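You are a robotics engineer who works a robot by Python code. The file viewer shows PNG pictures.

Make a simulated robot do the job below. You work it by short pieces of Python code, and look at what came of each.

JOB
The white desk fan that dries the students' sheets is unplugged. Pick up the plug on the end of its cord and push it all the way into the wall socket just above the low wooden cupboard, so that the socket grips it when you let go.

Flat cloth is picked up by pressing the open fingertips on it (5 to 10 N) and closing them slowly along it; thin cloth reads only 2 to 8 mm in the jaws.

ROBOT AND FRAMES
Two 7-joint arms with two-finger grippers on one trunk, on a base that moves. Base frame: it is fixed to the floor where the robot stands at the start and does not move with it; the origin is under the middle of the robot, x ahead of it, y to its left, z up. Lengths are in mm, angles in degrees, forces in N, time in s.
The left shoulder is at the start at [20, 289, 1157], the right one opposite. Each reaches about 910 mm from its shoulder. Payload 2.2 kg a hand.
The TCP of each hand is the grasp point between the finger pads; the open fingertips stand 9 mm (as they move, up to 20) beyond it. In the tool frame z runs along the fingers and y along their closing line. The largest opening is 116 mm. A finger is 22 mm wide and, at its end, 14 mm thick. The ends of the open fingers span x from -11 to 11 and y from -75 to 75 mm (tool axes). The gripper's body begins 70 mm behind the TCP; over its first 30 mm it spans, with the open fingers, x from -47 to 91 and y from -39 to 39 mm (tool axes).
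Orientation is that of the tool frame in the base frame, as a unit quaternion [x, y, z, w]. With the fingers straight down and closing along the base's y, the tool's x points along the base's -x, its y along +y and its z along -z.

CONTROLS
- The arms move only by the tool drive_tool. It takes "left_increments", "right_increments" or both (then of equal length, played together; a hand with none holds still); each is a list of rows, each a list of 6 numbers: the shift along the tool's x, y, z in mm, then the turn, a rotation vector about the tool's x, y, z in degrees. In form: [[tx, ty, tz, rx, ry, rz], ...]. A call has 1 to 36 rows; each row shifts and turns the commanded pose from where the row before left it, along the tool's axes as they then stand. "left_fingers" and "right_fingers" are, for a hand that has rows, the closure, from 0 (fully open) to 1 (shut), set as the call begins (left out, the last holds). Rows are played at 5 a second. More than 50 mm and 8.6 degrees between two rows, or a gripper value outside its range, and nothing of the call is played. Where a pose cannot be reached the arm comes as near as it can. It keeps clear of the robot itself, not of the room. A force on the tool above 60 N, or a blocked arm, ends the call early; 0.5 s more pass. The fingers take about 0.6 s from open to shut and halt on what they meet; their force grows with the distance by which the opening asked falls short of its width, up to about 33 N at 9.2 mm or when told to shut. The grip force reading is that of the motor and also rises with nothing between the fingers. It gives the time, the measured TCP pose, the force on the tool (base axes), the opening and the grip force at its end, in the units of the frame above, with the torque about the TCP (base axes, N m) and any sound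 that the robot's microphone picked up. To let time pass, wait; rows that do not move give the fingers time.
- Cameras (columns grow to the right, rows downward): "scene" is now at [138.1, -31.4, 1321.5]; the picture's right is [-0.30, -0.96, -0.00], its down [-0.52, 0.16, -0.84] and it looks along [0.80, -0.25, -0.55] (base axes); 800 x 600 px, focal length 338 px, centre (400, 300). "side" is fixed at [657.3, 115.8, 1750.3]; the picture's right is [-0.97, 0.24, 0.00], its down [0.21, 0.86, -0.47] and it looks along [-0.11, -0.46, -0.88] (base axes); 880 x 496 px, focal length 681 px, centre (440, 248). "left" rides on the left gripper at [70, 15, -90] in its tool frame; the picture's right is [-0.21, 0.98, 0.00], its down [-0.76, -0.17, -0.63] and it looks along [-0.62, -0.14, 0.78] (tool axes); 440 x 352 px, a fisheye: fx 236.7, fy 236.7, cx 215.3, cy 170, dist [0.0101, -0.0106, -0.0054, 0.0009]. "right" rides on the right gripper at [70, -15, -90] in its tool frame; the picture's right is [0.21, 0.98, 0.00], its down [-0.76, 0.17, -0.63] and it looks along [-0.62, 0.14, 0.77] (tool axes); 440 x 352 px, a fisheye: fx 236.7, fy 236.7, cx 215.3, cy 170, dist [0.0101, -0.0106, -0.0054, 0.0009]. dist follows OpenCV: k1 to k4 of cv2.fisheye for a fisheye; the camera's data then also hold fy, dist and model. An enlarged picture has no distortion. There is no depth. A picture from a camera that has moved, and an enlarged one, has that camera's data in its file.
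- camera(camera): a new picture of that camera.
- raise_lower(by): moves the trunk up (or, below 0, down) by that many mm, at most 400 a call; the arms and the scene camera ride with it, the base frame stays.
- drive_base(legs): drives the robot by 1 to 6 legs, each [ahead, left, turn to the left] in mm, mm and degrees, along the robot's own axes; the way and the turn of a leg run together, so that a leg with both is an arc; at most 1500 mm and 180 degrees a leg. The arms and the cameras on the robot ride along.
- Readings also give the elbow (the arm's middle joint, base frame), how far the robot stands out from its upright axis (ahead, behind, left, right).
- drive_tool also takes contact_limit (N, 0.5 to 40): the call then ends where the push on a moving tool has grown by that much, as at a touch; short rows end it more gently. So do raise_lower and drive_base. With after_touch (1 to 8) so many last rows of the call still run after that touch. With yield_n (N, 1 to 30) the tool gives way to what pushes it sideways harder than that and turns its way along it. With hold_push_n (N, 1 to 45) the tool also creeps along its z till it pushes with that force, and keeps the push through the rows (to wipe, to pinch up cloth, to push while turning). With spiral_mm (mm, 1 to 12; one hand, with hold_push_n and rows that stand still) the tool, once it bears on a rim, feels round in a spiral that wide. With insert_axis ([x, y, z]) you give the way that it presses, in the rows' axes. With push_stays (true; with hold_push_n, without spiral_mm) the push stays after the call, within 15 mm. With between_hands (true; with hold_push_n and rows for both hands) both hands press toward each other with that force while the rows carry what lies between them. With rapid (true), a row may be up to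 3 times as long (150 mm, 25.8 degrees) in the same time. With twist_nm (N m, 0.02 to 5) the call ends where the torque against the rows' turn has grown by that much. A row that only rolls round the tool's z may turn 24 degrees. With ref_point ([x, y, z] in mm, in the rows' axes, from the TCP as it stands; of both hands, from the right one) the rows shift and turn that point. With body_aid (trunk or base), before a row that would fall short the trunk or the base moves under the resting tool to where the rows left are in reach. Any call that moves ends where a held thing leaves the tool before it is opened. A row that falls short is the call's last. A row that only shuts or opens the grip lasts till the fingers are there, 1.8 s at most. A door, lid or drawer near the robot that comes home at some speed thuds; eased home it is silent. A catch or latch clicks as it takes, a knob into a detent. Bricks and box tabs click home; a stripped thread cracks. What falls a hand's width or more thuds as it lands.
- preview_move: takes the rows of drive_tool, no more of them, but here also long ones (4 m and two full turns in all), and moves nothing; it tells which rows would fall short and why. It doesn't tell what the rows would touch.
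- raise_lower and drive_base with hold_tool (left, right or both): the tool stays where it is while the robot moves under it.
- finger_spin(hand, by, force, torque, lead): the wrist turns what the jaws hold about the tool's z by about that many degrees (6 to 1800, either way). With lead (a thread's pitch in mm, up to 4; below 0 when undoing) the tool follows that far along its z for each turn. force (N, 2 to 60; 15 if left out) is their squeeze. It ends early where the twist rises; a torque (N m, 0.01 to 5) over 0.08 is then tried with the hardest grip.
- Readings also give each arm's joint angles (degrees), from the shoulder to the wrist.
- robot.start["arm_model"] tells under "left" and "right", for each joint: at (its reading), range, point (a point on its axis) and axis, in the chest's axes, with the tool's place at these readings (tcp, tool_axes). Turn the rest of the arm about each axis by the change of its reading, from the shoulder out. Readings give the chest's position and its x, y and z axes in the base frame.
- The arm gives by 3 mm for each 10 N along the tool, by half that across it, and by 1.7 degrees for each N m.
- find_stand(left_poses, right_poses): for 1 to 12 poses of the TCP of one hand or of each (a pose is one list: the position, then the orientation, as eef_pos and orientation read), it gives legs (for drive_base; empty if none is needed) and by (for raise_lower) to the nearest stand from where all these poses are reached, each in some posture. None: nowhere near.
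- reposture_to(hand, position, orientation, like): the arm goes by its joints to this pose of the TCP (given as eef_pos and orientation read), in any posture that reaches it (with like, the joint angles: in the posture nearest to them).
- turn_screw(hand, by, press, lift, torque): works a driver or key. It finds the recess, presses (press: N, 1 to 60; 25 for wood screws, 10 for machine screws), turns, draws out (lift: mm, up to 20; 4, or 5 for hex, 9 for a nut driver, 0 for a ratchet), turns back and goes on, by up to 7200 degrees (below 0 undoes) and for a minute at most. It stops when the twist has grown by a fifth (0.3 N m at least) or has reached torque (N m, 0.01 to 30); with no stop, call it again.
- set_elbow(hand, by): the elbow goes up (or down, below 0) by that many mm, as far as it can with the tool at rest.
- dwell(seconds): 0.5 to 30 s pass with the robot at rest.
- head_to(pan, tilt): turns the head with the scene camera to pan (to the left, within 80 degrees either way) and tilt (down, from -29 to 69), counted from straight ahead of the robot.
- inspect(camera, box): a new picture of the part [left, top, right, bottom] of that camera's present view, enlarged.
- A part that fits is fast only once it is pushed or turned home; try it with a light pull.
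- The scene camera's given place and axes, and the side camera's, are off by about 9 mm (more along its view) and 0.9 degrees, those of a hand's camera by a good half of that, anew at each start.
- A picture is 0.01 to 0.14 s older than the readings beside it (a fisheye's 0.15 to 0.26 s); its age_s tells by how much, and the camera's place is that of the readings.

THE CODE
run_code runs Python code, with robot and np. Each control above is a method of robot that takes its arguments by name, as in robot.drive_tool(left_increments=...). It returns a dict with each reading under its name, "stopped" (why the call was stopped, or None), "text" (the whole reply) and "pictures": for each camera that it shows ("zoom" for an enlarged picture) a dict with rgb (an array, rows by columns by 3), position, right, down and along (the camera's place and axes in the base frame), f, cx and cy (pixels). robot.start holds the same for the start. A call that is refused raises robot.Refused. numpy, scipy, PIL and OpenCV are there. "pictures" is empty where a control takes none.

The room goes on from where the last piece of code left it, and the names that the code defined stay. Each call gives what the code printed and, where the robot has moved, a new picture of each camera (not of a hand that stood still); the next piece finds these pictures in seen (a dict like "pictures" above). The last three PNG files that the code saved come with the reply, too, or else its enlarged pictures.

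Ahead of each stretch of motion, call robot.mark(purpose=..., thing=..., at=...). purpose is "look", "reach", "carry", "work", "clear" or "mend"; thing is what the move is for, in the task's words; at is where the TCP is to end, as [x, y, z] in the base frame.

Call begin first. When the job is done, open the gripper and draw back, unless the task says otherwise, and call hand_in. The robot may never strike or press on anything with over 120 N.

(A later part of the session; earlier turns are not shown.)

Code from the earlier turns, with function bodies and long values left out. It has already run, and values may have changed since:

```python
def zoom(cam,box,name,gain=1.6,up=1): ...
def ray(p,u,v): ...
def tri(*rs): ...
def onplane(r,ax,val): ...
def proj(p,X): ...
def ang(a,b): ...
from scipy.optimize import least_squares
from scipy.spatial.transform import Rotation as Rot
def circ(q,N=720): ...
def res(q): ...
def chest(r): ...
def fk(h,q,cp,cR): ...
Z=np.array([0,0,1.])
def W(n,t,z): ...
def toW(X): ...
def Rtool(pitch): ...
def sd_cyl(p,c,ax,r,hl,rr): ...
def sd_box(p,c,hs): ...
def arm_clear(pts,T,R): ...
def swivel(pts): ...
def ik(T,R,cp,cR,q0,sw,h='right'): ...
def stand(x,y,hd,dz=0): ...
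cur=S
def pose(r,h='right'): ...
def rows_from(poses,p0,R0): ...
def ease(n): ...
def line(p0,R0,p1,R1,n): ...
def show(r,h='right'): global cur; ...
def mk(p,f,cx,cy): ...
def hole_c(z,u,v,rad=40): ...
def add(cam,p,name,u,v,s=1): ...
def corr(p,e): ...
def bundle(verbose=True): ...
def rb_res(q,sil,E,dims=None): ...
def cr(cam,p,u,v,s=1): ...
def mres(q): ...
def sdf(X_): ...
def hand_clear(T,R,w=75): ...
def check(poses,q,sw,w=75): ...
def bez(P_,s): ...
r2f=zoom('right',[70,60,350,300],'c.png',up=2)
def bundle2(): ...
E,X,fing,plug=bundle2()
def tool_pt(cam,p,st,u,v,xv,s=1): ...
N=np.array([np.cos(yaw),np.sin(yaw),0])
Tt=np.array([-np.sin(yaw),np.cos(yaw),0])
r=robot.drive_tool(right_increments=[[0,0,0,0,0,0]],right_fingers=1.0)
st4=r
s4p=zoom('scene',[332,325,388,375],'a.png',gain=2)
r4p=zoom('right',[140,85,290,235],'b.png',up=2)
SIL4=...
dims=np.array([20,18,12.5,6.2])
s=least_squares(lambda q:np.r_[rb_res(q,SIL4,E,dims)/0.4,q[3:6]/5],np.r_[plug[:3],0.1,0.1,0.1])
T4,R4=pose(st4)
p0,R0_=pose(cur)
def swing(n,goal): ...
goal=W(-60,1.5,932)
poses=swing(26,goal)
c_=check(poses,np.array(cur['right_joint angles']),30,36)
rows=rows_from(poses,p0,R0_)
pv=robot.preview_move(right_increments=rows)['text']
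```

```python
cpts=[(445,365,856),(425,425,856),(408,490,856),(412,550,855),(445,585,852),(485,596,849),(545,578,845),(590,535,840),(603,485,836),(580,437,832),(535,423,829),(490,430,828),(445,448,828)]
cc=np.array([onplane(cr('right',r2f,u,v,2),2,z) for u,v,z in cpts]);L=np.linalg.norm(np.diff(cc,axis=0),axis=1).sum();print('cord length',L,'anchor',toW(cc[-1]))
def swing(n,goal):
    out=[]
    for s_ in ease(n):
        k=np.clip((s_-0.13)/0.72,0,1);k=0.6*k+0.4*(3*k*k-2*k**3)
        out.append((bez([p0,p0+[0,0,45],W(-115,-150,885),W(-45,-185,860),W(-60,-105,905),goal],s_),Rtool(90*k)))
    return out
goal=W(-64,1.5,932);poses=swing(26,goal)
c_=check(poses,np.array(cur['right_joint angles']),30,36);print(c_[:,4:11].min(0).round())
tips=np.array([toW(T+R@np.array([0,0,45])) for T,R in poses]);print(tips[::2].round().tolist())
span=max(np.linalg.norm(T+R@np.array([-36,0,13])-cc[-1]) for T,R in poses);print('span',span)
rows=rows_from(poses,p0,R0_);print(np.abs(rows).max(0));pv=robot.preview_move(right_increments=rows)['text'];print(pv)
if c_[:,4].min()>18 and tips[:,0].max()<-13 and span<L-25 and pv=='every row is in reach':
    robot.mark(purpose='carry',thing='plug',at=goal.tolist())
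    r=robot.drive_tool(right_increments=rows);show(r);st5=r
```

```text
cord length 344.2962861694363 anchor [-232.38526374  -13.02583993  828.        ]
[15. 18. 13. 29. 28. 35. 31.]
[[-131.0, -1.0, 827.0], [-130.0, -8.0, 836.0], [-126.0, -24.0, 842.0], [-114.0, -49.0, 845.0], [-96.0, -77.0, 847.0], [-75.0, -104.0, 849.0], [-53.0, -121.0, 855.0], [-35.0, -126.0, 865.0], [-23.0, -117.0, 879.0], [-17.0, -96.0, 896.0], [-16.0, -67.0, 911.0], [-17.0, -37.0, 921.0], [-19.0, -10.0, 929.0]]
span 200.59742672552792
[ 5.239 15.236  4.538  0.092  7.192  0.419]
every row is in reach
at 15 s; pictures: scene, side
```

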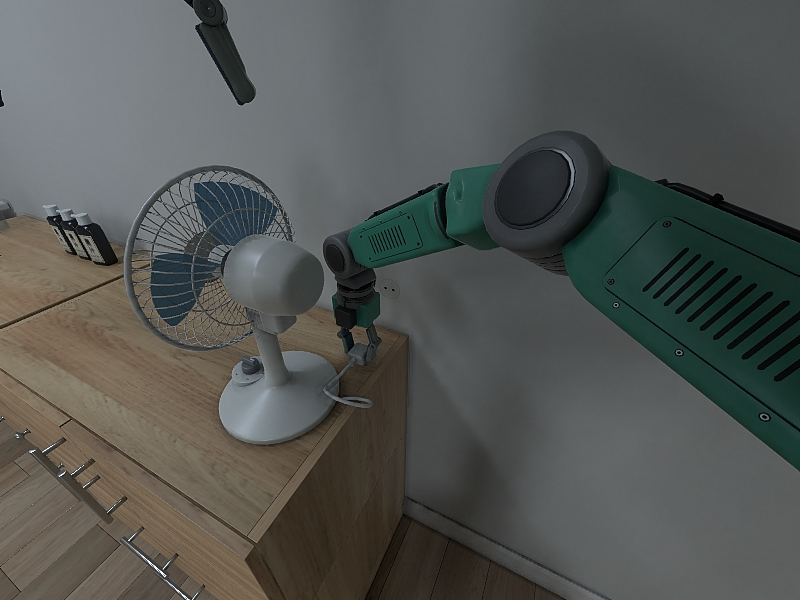

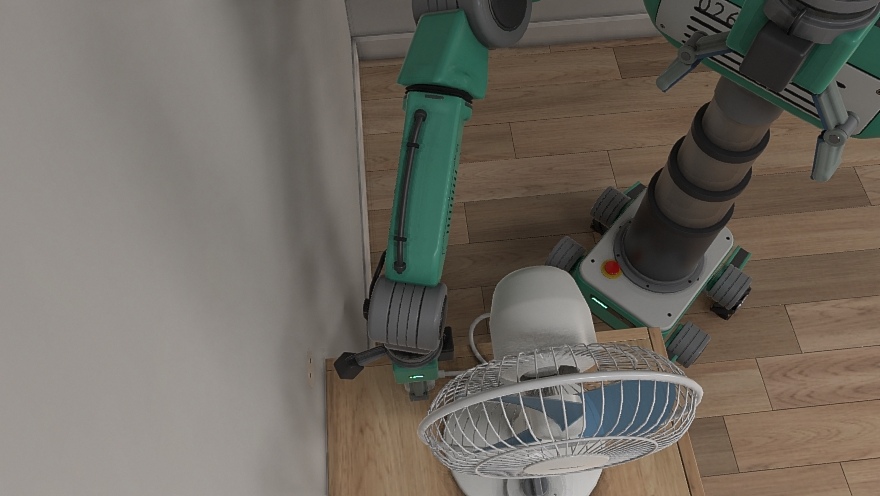

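```python
def swing(n,goal):
    out=[]
    for s_ in ease(n):
        k=np.clip((s_-0.17)/0.69,0,1);k=0.6*k+0.4*(3*k*k-2*k**3)
        out.append((bez([p0,p0+[0,0,45],W(-115,-165,885),W(-45,-190,860),W(-60,-105,905),goal],s_),Rtool(90*k)))
    return out
poses=swing(26,goal)
c_=check(poses,np.array(cur['right_joint angles']),30,36);print(c_[:,4:11].min(0).round(),c_[:,4].round())
tips=np.array([toW(T+R@np.array([0,0,45])) for T,R in poses]);print(tips[:,0].max())
rows=rows_from(poses,p0,R0_);print(np.abs(rows).max(0));pv=robot.preview_move(right_increments=rows)['text'];print(pv)
if c_[:,4].min()>18 and c_[:,10].min()>20 and tips[:,0].max()<-13 and pv=='every row is in reach':
    robot.mark(purpose='carry',thing='plug',at=goal.tolist())
    r=robot.drive_tool(right_increments=rows);show(r);st5=r
```

```text
[20. 18. 13. 29. 28. 35. 28.] [27. 28. 30. 33. 38. 41. 36. 31. 29. 30. 34. 40. 47. 54. 61. 68. 74. 79. 77. 73. 67. 56. 45. 35. 27. 20.]
-16.224924601573633
[ 5.514 15.649  4.538  0.092  7.508  0.419]
every row is in reach
stopped None | t 20.7 | pos [ 693.2 -173.5  931.5] wall [-65.2   1.  931.5] | F [-0.6, -1.1, -1.4] M [-0.05, 0.06, 0.16] | w 34.7 32.3 | q [97.0, -16.6, 23.7, 61.2, -124.6, -89.6, -41.2] elbow [432.4, -388.5, 1169.2] base [34.6, -461.9, 35.8] chest [40.3, -459.3, 1155.1]
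at 21 s; pictures: scene, right, side
```

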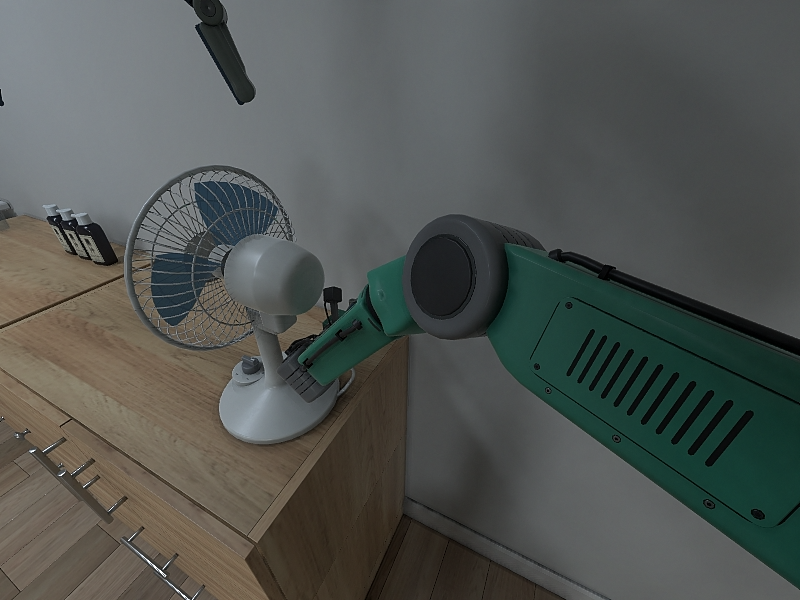

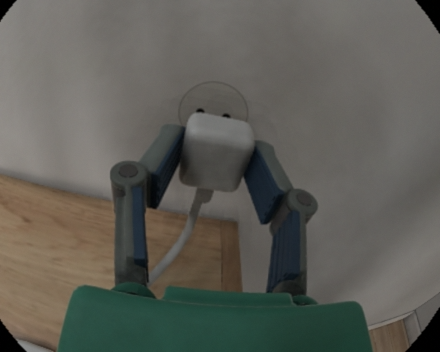

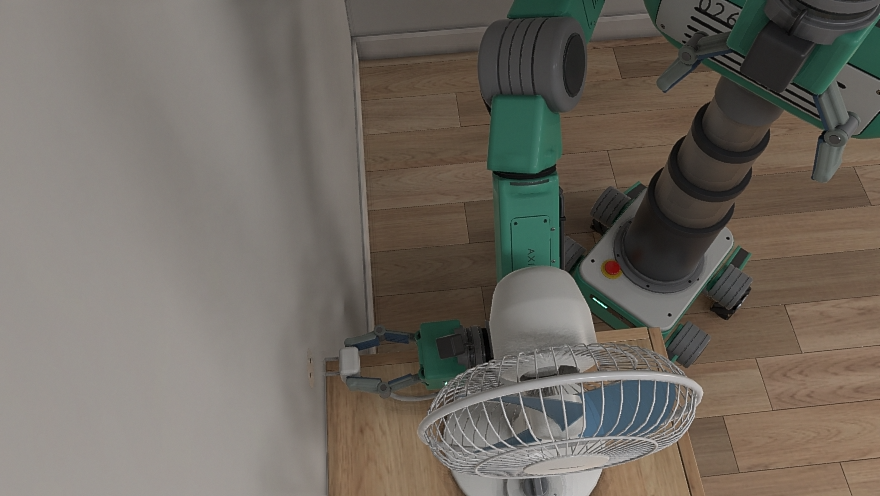

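```python
d5=zoom('side',[292,335,392,395],'a.png')
r5p=zoom('right',[150,70,290,210],'b.png',up=2)
l5=zoom('left',[125,150,205,215],'c.png',up=2)
print(np.degrees(Rot.from_matrix(Rtool(90).T@pose(cur)[1]).as_rotvec()))
```

```text
a.png (496, 880, 3) 5632.7 1250.1 -719.2
b.png (440, 440, 3) 678.1 204.0 317.8
c.png (440, 440, 3) 1215.4 492.9 150.9
[ 0.32431012 -0.07057707 -0.16695695]
at 21 s; pictures: a.png, b.png, c.png
```

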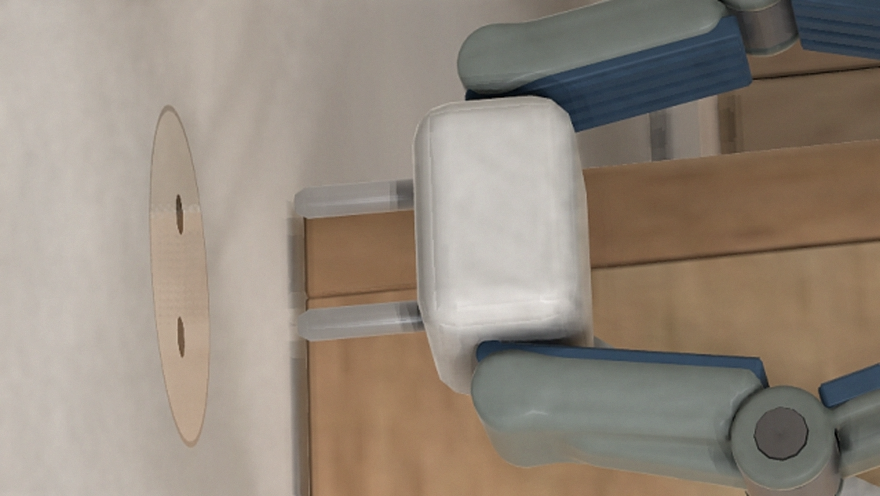

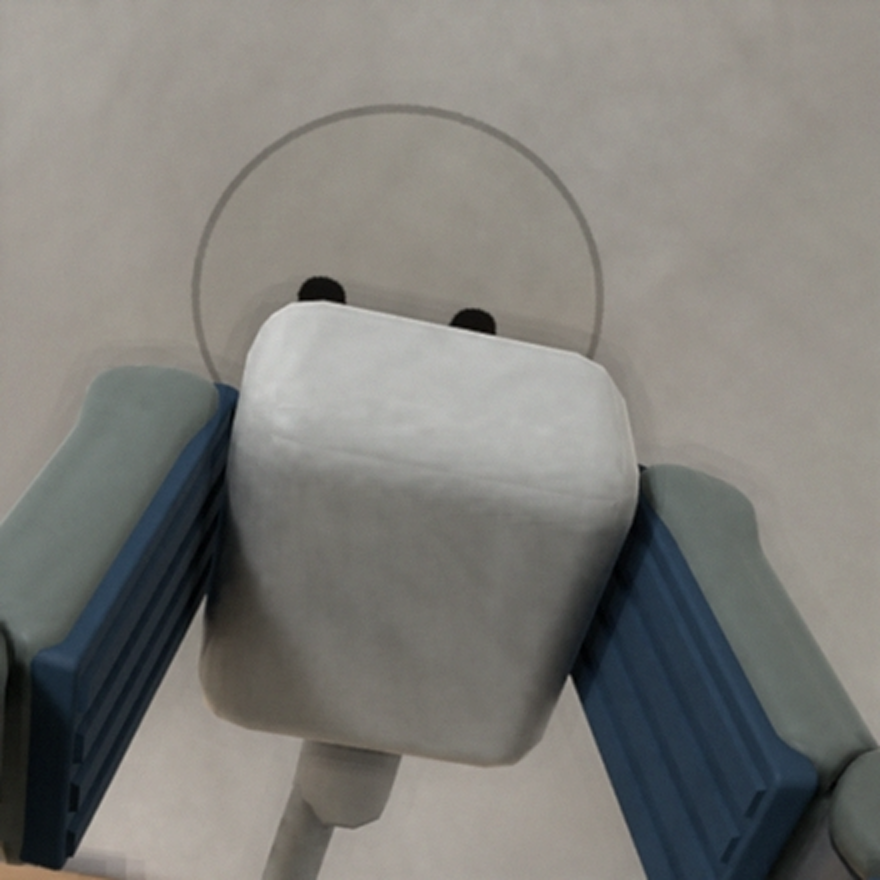

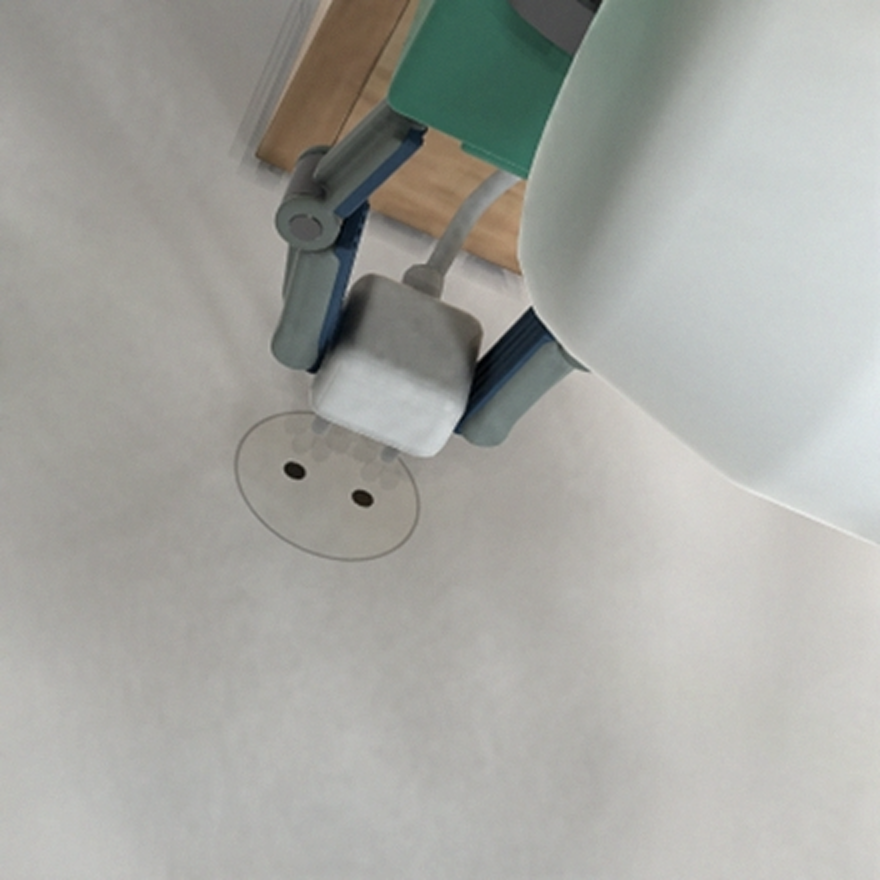

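```python
l5b=zoom('left',[141,166,181,200],'a.png',up=2)
d5b=zoom('side',[298,343,368,385],'b.png')
H1=tri(cr('side',d5,179.5,214),cr('left',l5,294.5,470.5,2));H2=tri(cr('side',d5,181,337),cr('left',l5,362.5,498,2))
Q1=tri(cr('side',d5,303,203),cr('left',l5,320,425,2));Q2=tri(cr('side',d5,306,326),cr('left',l5,389,453,2))
for k in(H1,H2,Q1,Q2):print(toW(k[0]).round(1),k[1])
T5,R5=pose(st5)
SIL5=[('right',r5p,2,[(310,301),(400,316),(570,351),(608,370),(637,470),(560,700),(525,758),(490,767),(260,730),(215,712),(199,665),(243,365),(270,315)]),
('side',d5,1,[(460,102),(530,96),(560,106),(584,180),(591,290),(450,387),(430,350),(415,250),(413,150),(425,115)]),
('left',l5,2,[(368,275),(450,306),(481,327),(470,390),(440,450),(420,456),(360,434),(312,407),(345,305)])]
def res5(q):
    qq=q.copy();Rp=Rtool(90)@Rot.from_rotvec(np.radians(q[3:6])).as_matrix();qq[3:6]=np.degrees(Rot.from_matrix(Rtool(0).T@Rp).as_rotvec())
    return rb_res(qq,SIL5[:1],E,dims)
s=least_squares(res5,np.r_[T5+13*N,0.1,0.1,0.1]);Rp=Rtool(90)@Rot.from_rotvec(np.radians(s.x[3:6])).as_matrix()
print('plug (hand cam)',toW(s.x[:3]).round(1),s.x[3:].round(1),s.fun.std().round(2),'tips',toW(s.x[:3]+Rp@[0,0,31.5]).round(1))
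ring=[(192,290),(205,228),(245,165),(310,120),(395,107),(480,125),(550,175),(592,245),(602,305),(205,360)]
def rres(q):
    out=[]
    for u,v in ring:
        o,d=cr('right',r5p,u,v,2);o=toW(o);d=np.array([d@N,d@Tt,d@Z]);Y=o+d*(q[0]-o[0])/d[0];out.append(np.hypot(Y[1]-q[1],Y[2]-q[2])-q[3])
    for (u,v),sg in(((322,294),1),((472,325),-1)):
        o,d=cr('right',r5p,u,v,2);o=toW(o);d=np.array([d@N,d@Tt,d@Z]);Y=o+d*(q[0]-o[0])/d[0];out+=[Y[1]-q[1]-9.5*sg,0.3*(Y[2]-q[2])]
    return np.array(out)
s2=least_squares(rres,[0,0,932,25]);print('socket (hand cam)',s2.x.round(1),s2.fun.round(2))
for u,v in((165,106),(193,446)):print(toW(onplane(cr('side',d5,u,v),2,932.9)))
for u,v in((405,195),(412,316)):print('pin root',toW(onplane(cr('side',d5,u,v),2,Q1[0][2])))
for u,v in((303,203),(306,326)):print('pin tip',toW(onplane(cr('side',d5,u,v),2,Q1[0][2])))
```

```text
a.png (440, 440, 3) 1641.4 607.2 126.3
b.png (496, 880, 3) 8046.7 1703.6 -1121.9
[ -0.4  -9.5 931.8] [0.7, 0.7]
[ -0.5   9.5 931.7] [0.7, 0.7]
[-18.7  -9.6 931.3] [0.6, 0.6]
[-18.8   9.4 931. ] [0.6, 0.6]
plug (hand cam) [-52.1  -0.6 929. ] [-0.8  8.7 -1.2] 0.08 tips [-21.   -1.  933.8]
socket (hand cam) [ -3.6   1.  929.8  25.2] [-0.01 -0.02  0.15  0.3  -0.13 -0.19 -0.23 -0.04  0.25 -0.08 -0.08  0.16 -0.05  0.18]
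[  1.78642221 -26.98404534 932.9       ]
[ -1.87312928  25.9802604  932.9       ]
pin root [-33.67798348  -9.85144691 931.3       ]
pin root [-34.18219868   9.03759137 931.3       ]
pin tip [-18.4081288  -10.21412854 931.3       ]
pin tip [-18.4418097    8.93682093 931.3       ]
at 21 s; pictures: a.png, b.png
```

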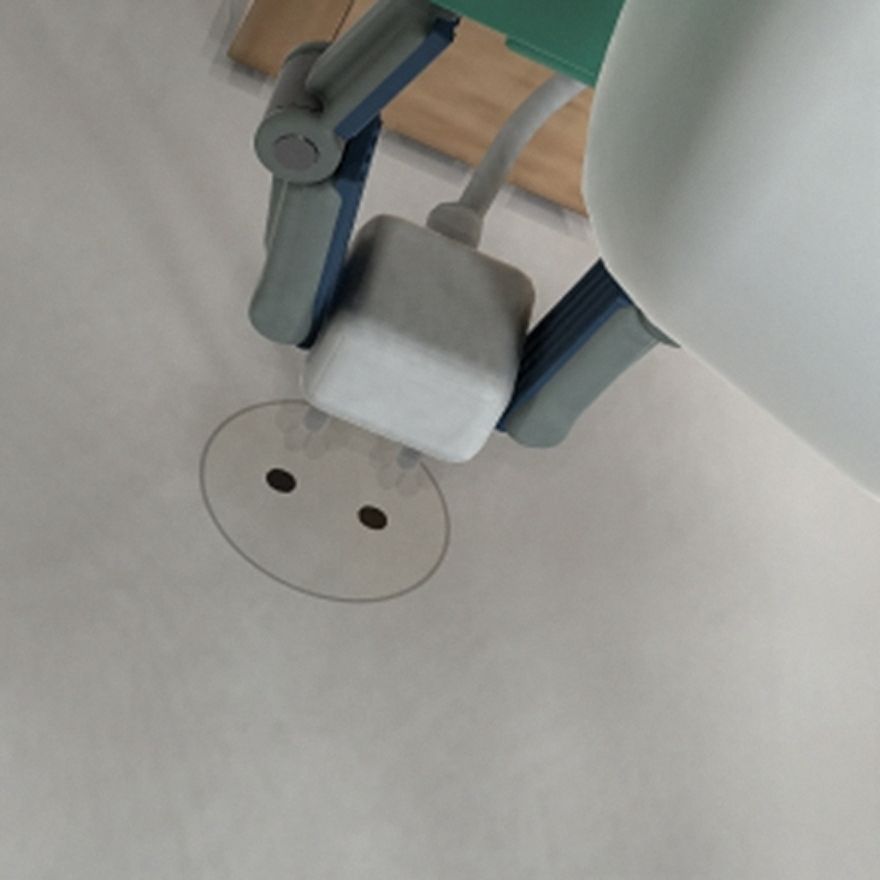

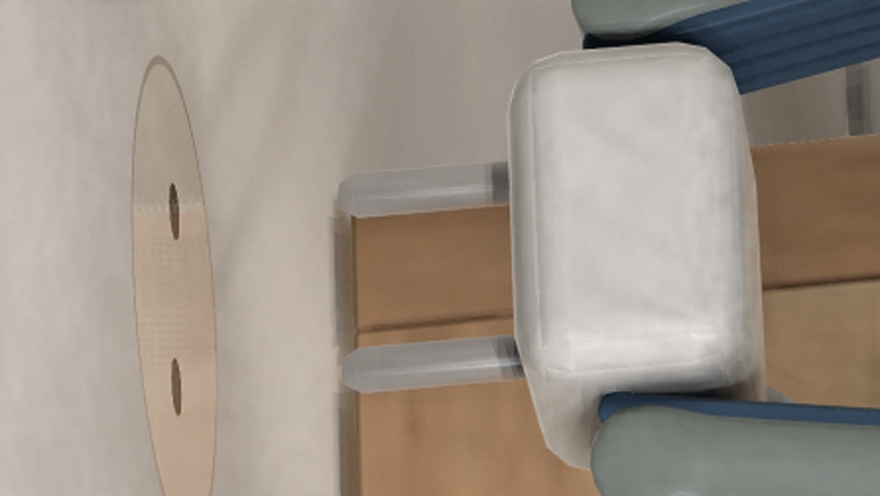

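```python
def mask_pts(z,box=None):
    pass
SIL6=[SIL5[0],
('side',d5b,1,[(590,49),(675,42),(712,52),(738,90),(757,200),(766,380),(560,458),(540,425),(524,370),(512,230),(508,120),(516,85),(535,62)]),
('left',l5b,2,[(383,214),(440,229),(500,260),(532,283),(533,320),(505,400),(478,452),(455,462),(400,443),(330,414),(301,385),(340,280),(365,228)])]
def res6(q):
    Rp=Rtool(90)@Rot.from_rotvec(np.radians(q[3:6])).as_matrix();rv=np.degrees(Rot.from_matrix(Rtool(0).T@Rp).as_rotvec());out=[]
    offs={'right':q[6:9],'side':np.zeros(3),'left':q[9:12]}
    for sil in SIL6:out+=list(rb_res(np.r_[q[:3]+offs[sil[0]],rv],[sil],E,q[12:16])/(0.15 if sil[0]=='right' else 0.25))
    for cam,p,u,v,s_,L in[('side',d5b,355,196,1,(0,9.5,29.5)),('side',d5b,360,371,1,(0,-9.5,29.5)),('side',d5b,495,184,1,(0,9.5,None)),('side',d5b,500,359,1,(0,-9.5,None)),('left',l5b,316,419,2,(0,9.5,29.5)),('left',l5b,408,458,2,(0,-9.5,29.5))]:
        o,d=cr(cam,p,u,v,s_);c=q[:3]+offs[cam]
        if L[2] is None:
            a_=c+Rp@np.array([0,L[1],0]);nn=np.cross(d,Rp[:,2]);out.append((a_-o)@nn/np.linalg.norm(nn)/0.15)
        else: out+=list(np.cross(c+Rp@np.array(L)-o,d)/(0.25 if cam=='side' else 0.5))
    out+=list(q[6:9]/3)+list(q[9:12]/1)+list((q[12:16]-dims)/0.4)
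    return np.array(out)
s=least_squares(res6,np.r_[T5+15*N,0.1,2,0.1,np.zeros(6),dims],loss='soft_l1');sd=np.sqrt(np.diag(np.linalg.inv(s.jac.T@s.jac)))
print(toW(s.x[:3]).round(1),s.x[3:].round(2),sd.round(2),s.fun.round(1))
```

```text
[-48.2  -0.7 930. ] [ 0.19  2.13 -0.28 -3.59  0.53 -0.92  0.26  0.92 -0.01 19.84 17.88 11.94  6.06] [0.13 0.49 1.34 0.33 0.46 0.39 0.54 0.48 1.26 0.93 0.55 0.92 0.22 0.14 0.12 0.26] [-0.6  0.2 -0.1  0.2 -0.9  0.6  0.7 -0.  -0.7 -0.  -1.1  2.1  0.5  0.6  0.5 -0.2 -0.1 -0.7 -0.7  0.2  0.5  0.  -0.1 -0.1 -0.5  0.2  0.2  2.9 -0.3 -1.1  1.  -4.3 -0.5 -0.1  0.5  0.5  0.8 -4.9 -2.2
  0.   0.7 -0.3  0.1  0.9 -0.3 -0.   0.3  0.2  0.8  0.2  0.1  0.5  0.1 -1.2  0.2 -0.3  0.3  0.9 -0.  -0.4 -0.3 -1.4 -0.3]
at 21 s; pictures: none, as the robot has not moved
```

```python
p0,R0_=pose(cur)
tip=p0+R0_@np.array([0,0,48.])
Rn=R0_@Rot.from_rotvec(np.radians([0,-1.7,0])).as_matrix()
goal=tip+13.5*N+0.6*Z+0.1*Tt-Rn@np.array([0,0,48.])
rows=rows_from(line(p0,R0_,goal,Rn,5),p0,R0_)
robot.mark(purpose='carry',thing='plug',at=goal.tolist())
r=robot.drive_tool(right_increments=rows);show(r);st6=r;print(toW(goal))
d6=zoom('side',[298,343,368,385],'a.png')
l6=zoom('left',[139,168,179,202],'b.png',up=2)
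r6p=zoom('right',[150,70,290,210],'c.png',up=2)
```

```text
stopped None | t 22.1 | pos [ 707.7 -174.2  933.2] wall [-50.7   2.2 933.2] | F [-1.6, -1.4, -0.6] M [-0.07, 0.02, 0.15] | w 34.7 32.4 | q [97.4, -15.5, 23.7, 60.0, -124.1, -87.1, -42.5] elbow [439.2, -390.9, 1171.6] base [34.6, -461.9, 35.8] chest [40.4, -459.3, 1155.1]
[-51.69331486   1.13363292 933.52394639]
a.png (496, 880, 3) 8046.7 1703.6 -1121.9
b.png (440, 440, 3) 1641.4 622.1 111.4
c.png (440, 440, 3) 678.1 204.0 317.8
at 22 s; pictures: scene, right, side, a.png, b.png, c.png
```

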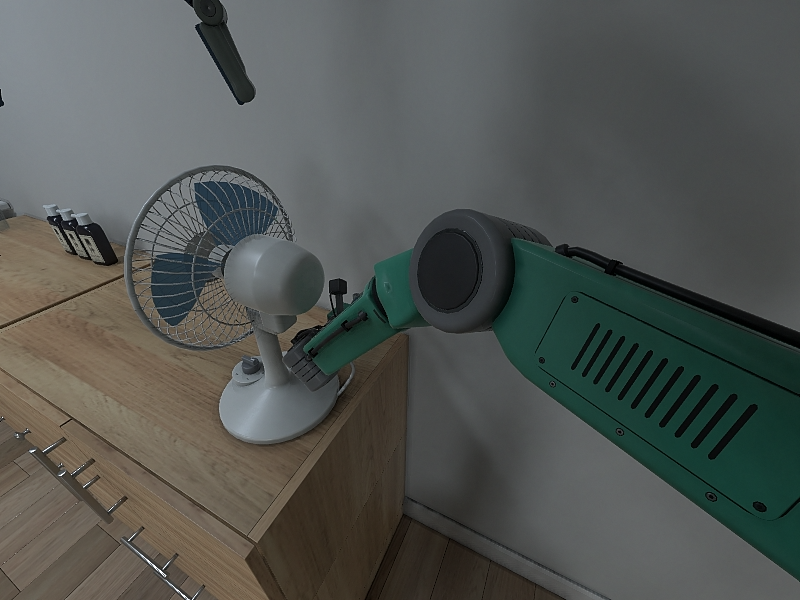

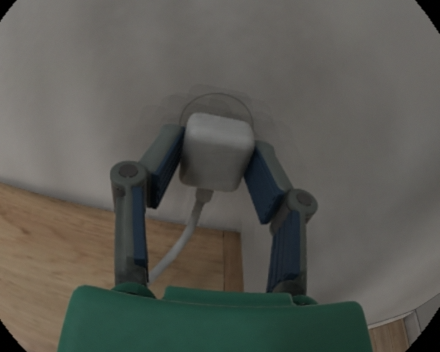

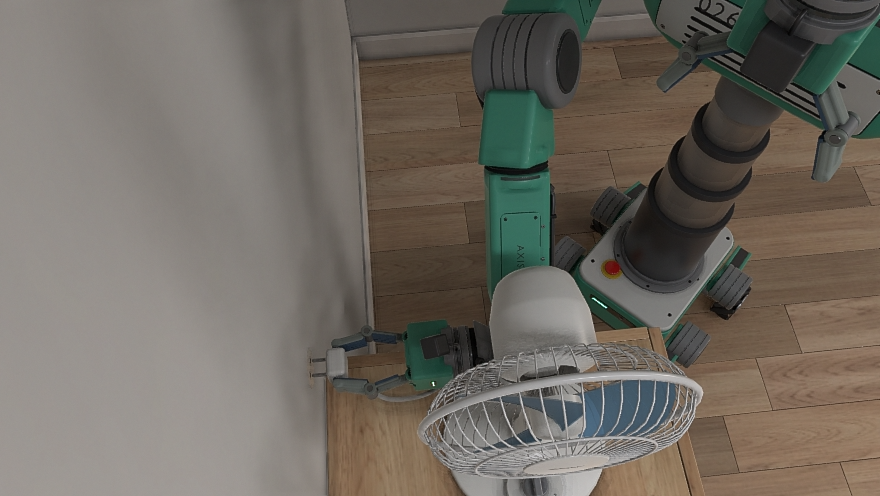

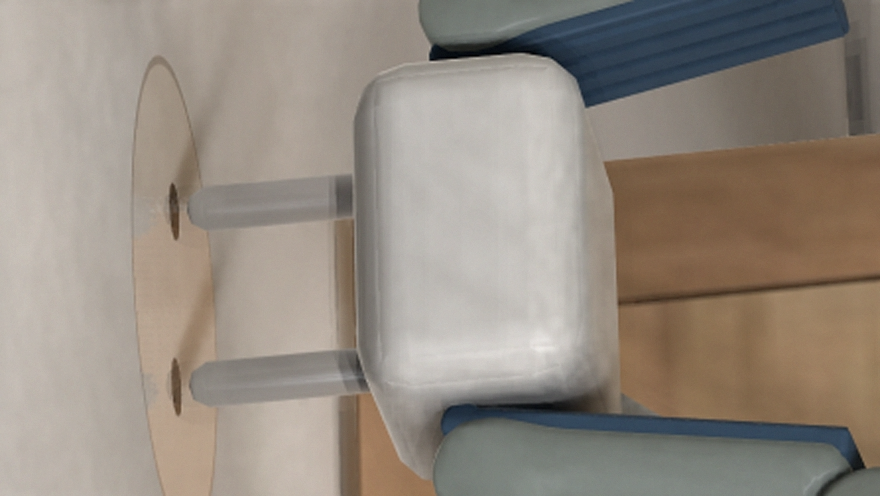

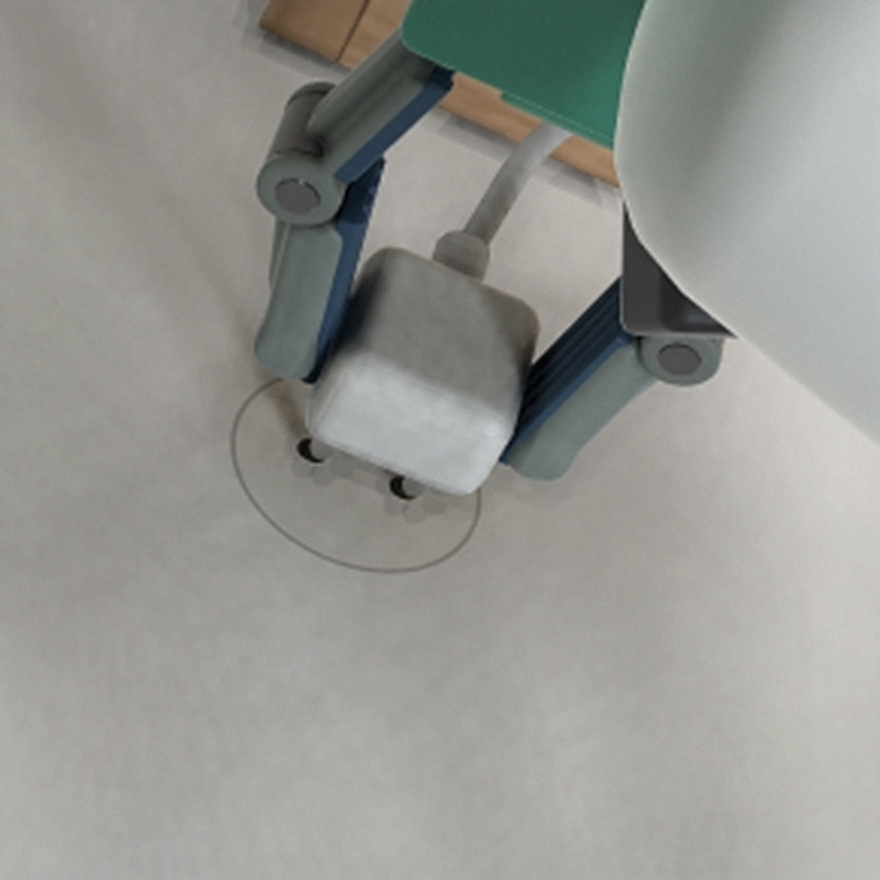

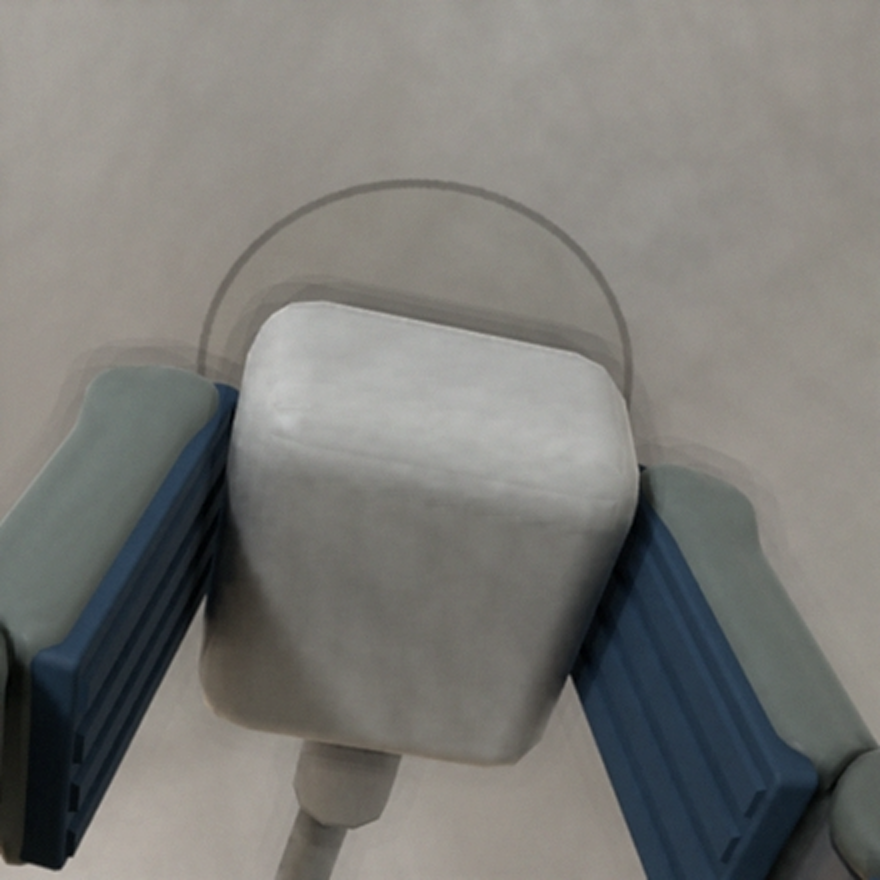

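```python
p0,R0_=pose(cur)
d=R0_.T@N
rows=[[*(2.0*d).round(3).tolist(),0,0,0] for _ in range(13)]
robot.mark(purpose='work',thing='plug',at=(p0+20.5*N).tolist())
r=robot.drive_tool(right_increments=rows,contact_limit=22);show(r);st7=r;print(r['text'][:200]);print([l for l in r['text'].split('\n') if 'sound' in l.lower() or 'click' in l.lower() or 'hear' in l.lower()])
d7=zoom('side',[298,343,368,385],'a.png')
l7=zoom('left',[139,168,179,202],'b.png',up=2)
r7p=zoom('right',[150,70,290,210],'c.png',up=2)
```

```text
stopped stopped in row 10 (right hand): the force on the tool changed by as much as was asked; the commanded pose now lies on the row's line, as far along as the tool got | t 24.6 | pos [ 713.4 -176.9  930.8] wall [-44.7   0.2 930.8] | F [-1.9, -2.0, -2.9] M [0.03, 0.16, -0.09] | w 34.7 32.5 | q [97.1, -14.8, 24.5, 59.2, -124.6, -86.8, -43.4] elbow [441.7, -396.8, 1168.9] base [34.9, -462.1, 35.7] chest [41.1, -459.6, 1153.9]
clock: 24.6
left_eef_pos: [344.6, -168.6, 1308.3]
left_orientation: [-0.308, 0.951, 0.0, -0.001]
left_wrist_force: [0.3, 0.1, -0.3]
left_moment: [0.04, 0.03, 0.01]
left_width: 114.6
left_gripper_force
[]
a.png (496, 880, 3) 8046.7 1703.6 -1121.9
b.png (440, 440, 3) 1641.4 622.1 111.4
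c.png (440, 440, 3) 678.1 204.0 317.8
at 25 s; pictures: scene, right, side, a.png, b.png, c.png
```

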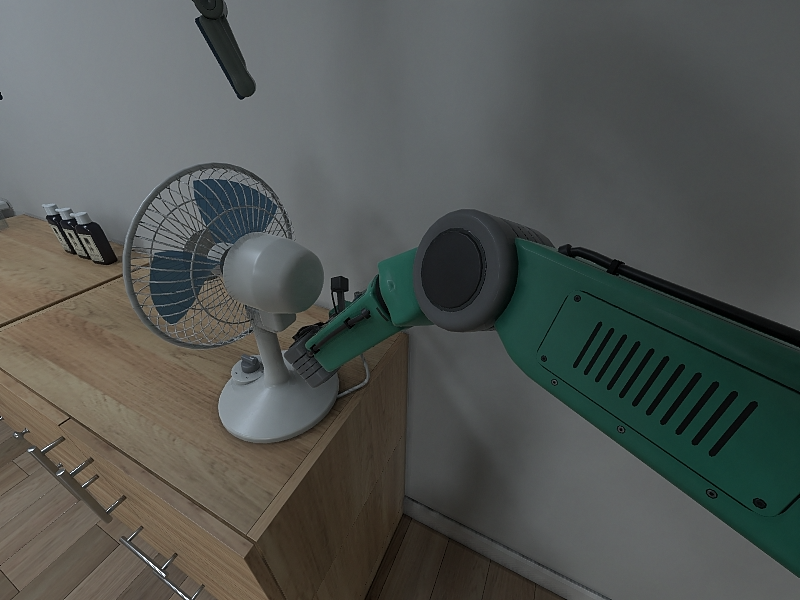

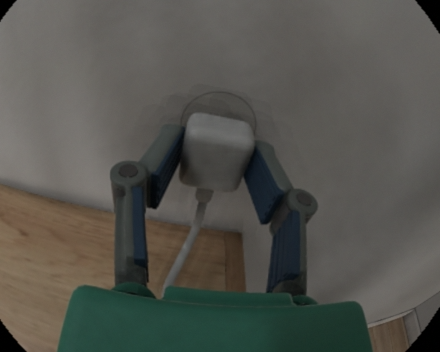

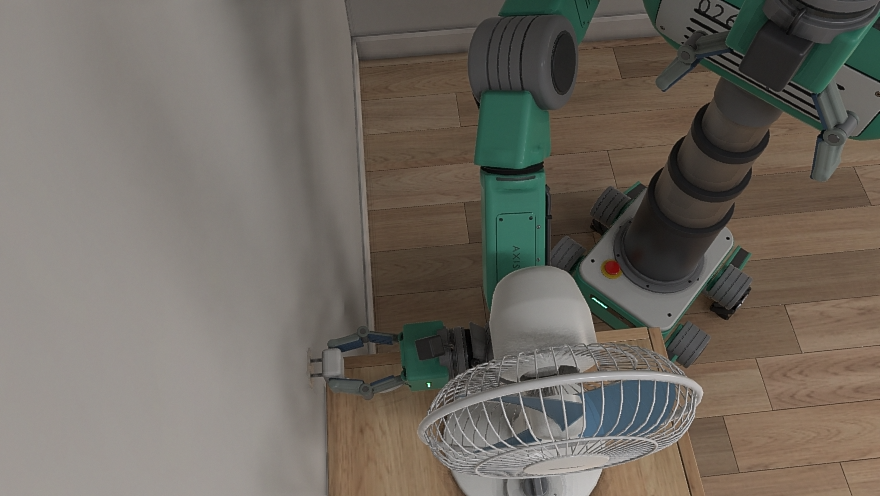

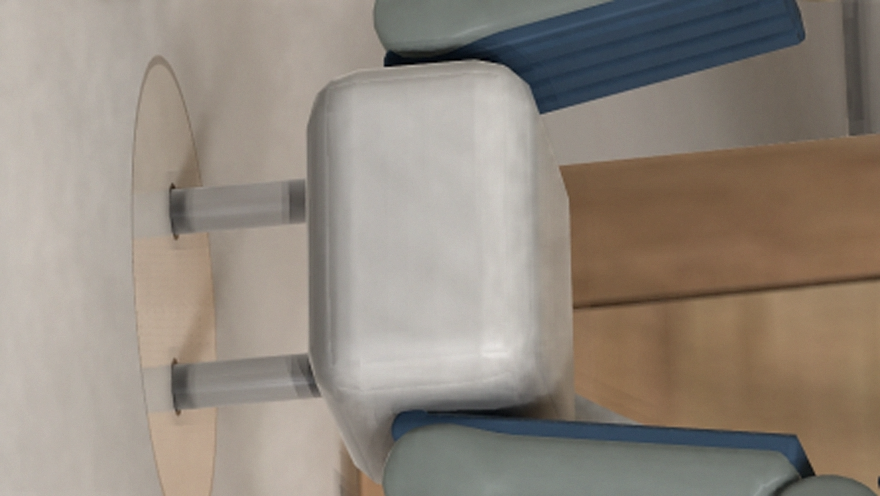

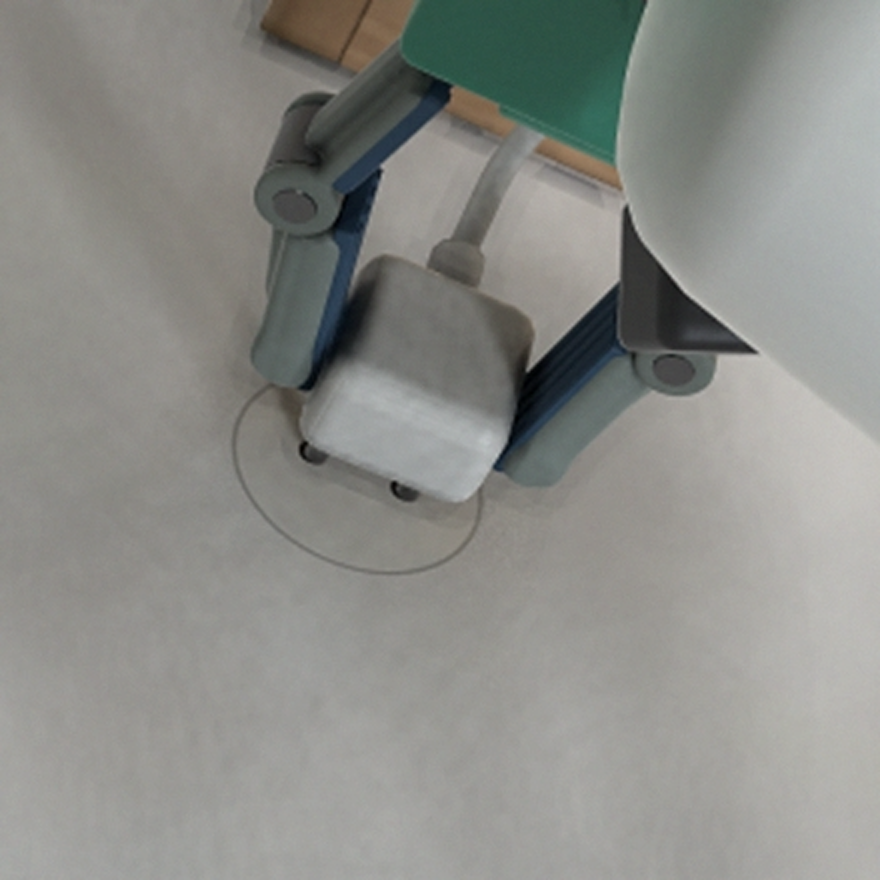

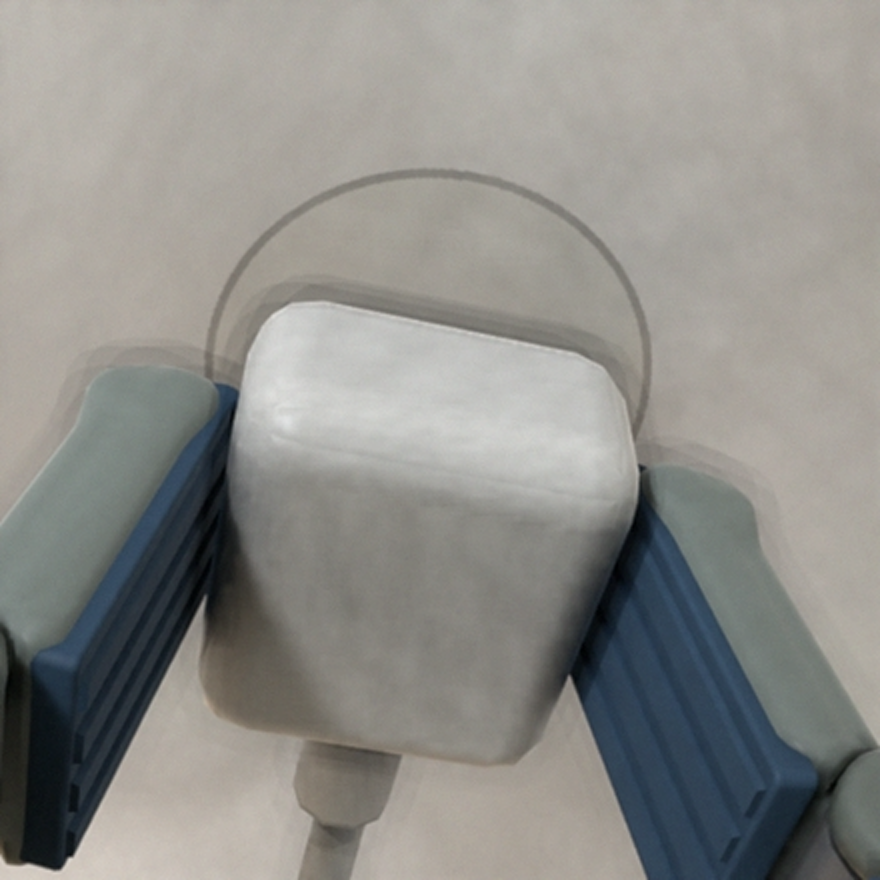

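```python
p0,R0_=pose(cur);d=R0_.T@N;print(d)
robot.mark(purpose='work',thing='plug',at=(p0+15*N).tolist())
try:
    r=robot.drive_tool(right_increments=[[0]*6]*12,hold_push_n=38,insert_axis=d.round(4).tolist())
except robot.Refused as e:
    print('refused',e);r=robot.drive_tool(right_increments=[[0]*6]*12,hold_push_n=38)
show(r);st8=r;print(r['text'])
d8=zoom('side',[298,343,368,385],'a.png')
l8=zoom('left',[139,168,179,202],'b.png',up=2)
r8p=zoom('right',[150,70,290,210],'c.png',up=2)
```

```text
[ 0.03519401 -0.00415621  0.99937186]
stopped None | t 27.3 | pos [ 730.  -178.1  931.8] wall [-28.1   1.1 931.8] | F [-39.4, -7.3, -1.7] M [0.05, 0.08, -0.31] | w 34.7 32.7 | q [95.7, -14.0, 22.9, 55.7, -124.5, -83.8, -44.7] elbow [446.7, -395.2, 1159.0] base [34.4, -461.9, 35.8] chest [32.8, -457.2, 1152.0]
clock: 27.3
left_eef_pos: [339.6, -167.4, 1309.8]
left_orientation: [-0.309, 0.951, -0.001, 0.0]
left_wrist_force: [-0.5, 0.2, -0.6]
left_mean force: [0.11, -0.17, 0.07]
left_moment: [-0.03, -0.01, -0.01]
left_width: 114.6
left_gripper_force: 0.1
left_joint angles: [164.8, -4.6, 34.3, 76.2, -4.9, -88.8, 34.4]
left_elbow: [8.3, -185.3, 1495.1]
right_eef_pos: [730.0, -178.1, 931.8]
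right_orientation: [0.717, -0.048, 0.693, 0.049]
right_wrist_force: [-39.4, -7.3, -1.7]
right_mean force: [-26.14, -4.76, -3.21]
right_moment: [0.05, 0.08, -0.31]
right_width: 34.7
right_gripper_force: 32.7
right_joint angles: [95.7, -14.0, 22.9, 55.7, -124.5, -83.8, -44.7]
right_elbow: [446.7, -395.2, 1159.0]
right joints allow a turn about the tool's z of: [230.0, -130.0]
trunk travel left (down, up): [-296.0, 194.0]
robot x, y, heading: [34.4, -461.9, 35.8]
stands out: [763.0, 290.0, 357.0, 353.0]
chest position: [32.8, -457.2, 1152.0]
chest axes: [[0.8093, 0.5874, 0.0005], [-0.5874, 0.8093, -0.0047], [-0.0032, 0.0035, 1.0]]
head pan, tilt: [-17.2, 33.1]
heard: snap
a.png (496, 880, 3) 8046.7 1703.6 -1121.9
b.png (440, 440, 3) 1641.4 622.1 111.4
c.png (440, 440, 3) 678.1 204.0 317.8
at 27 s; pictures: scene, right, left, side, a.png, b.png, c.png
```

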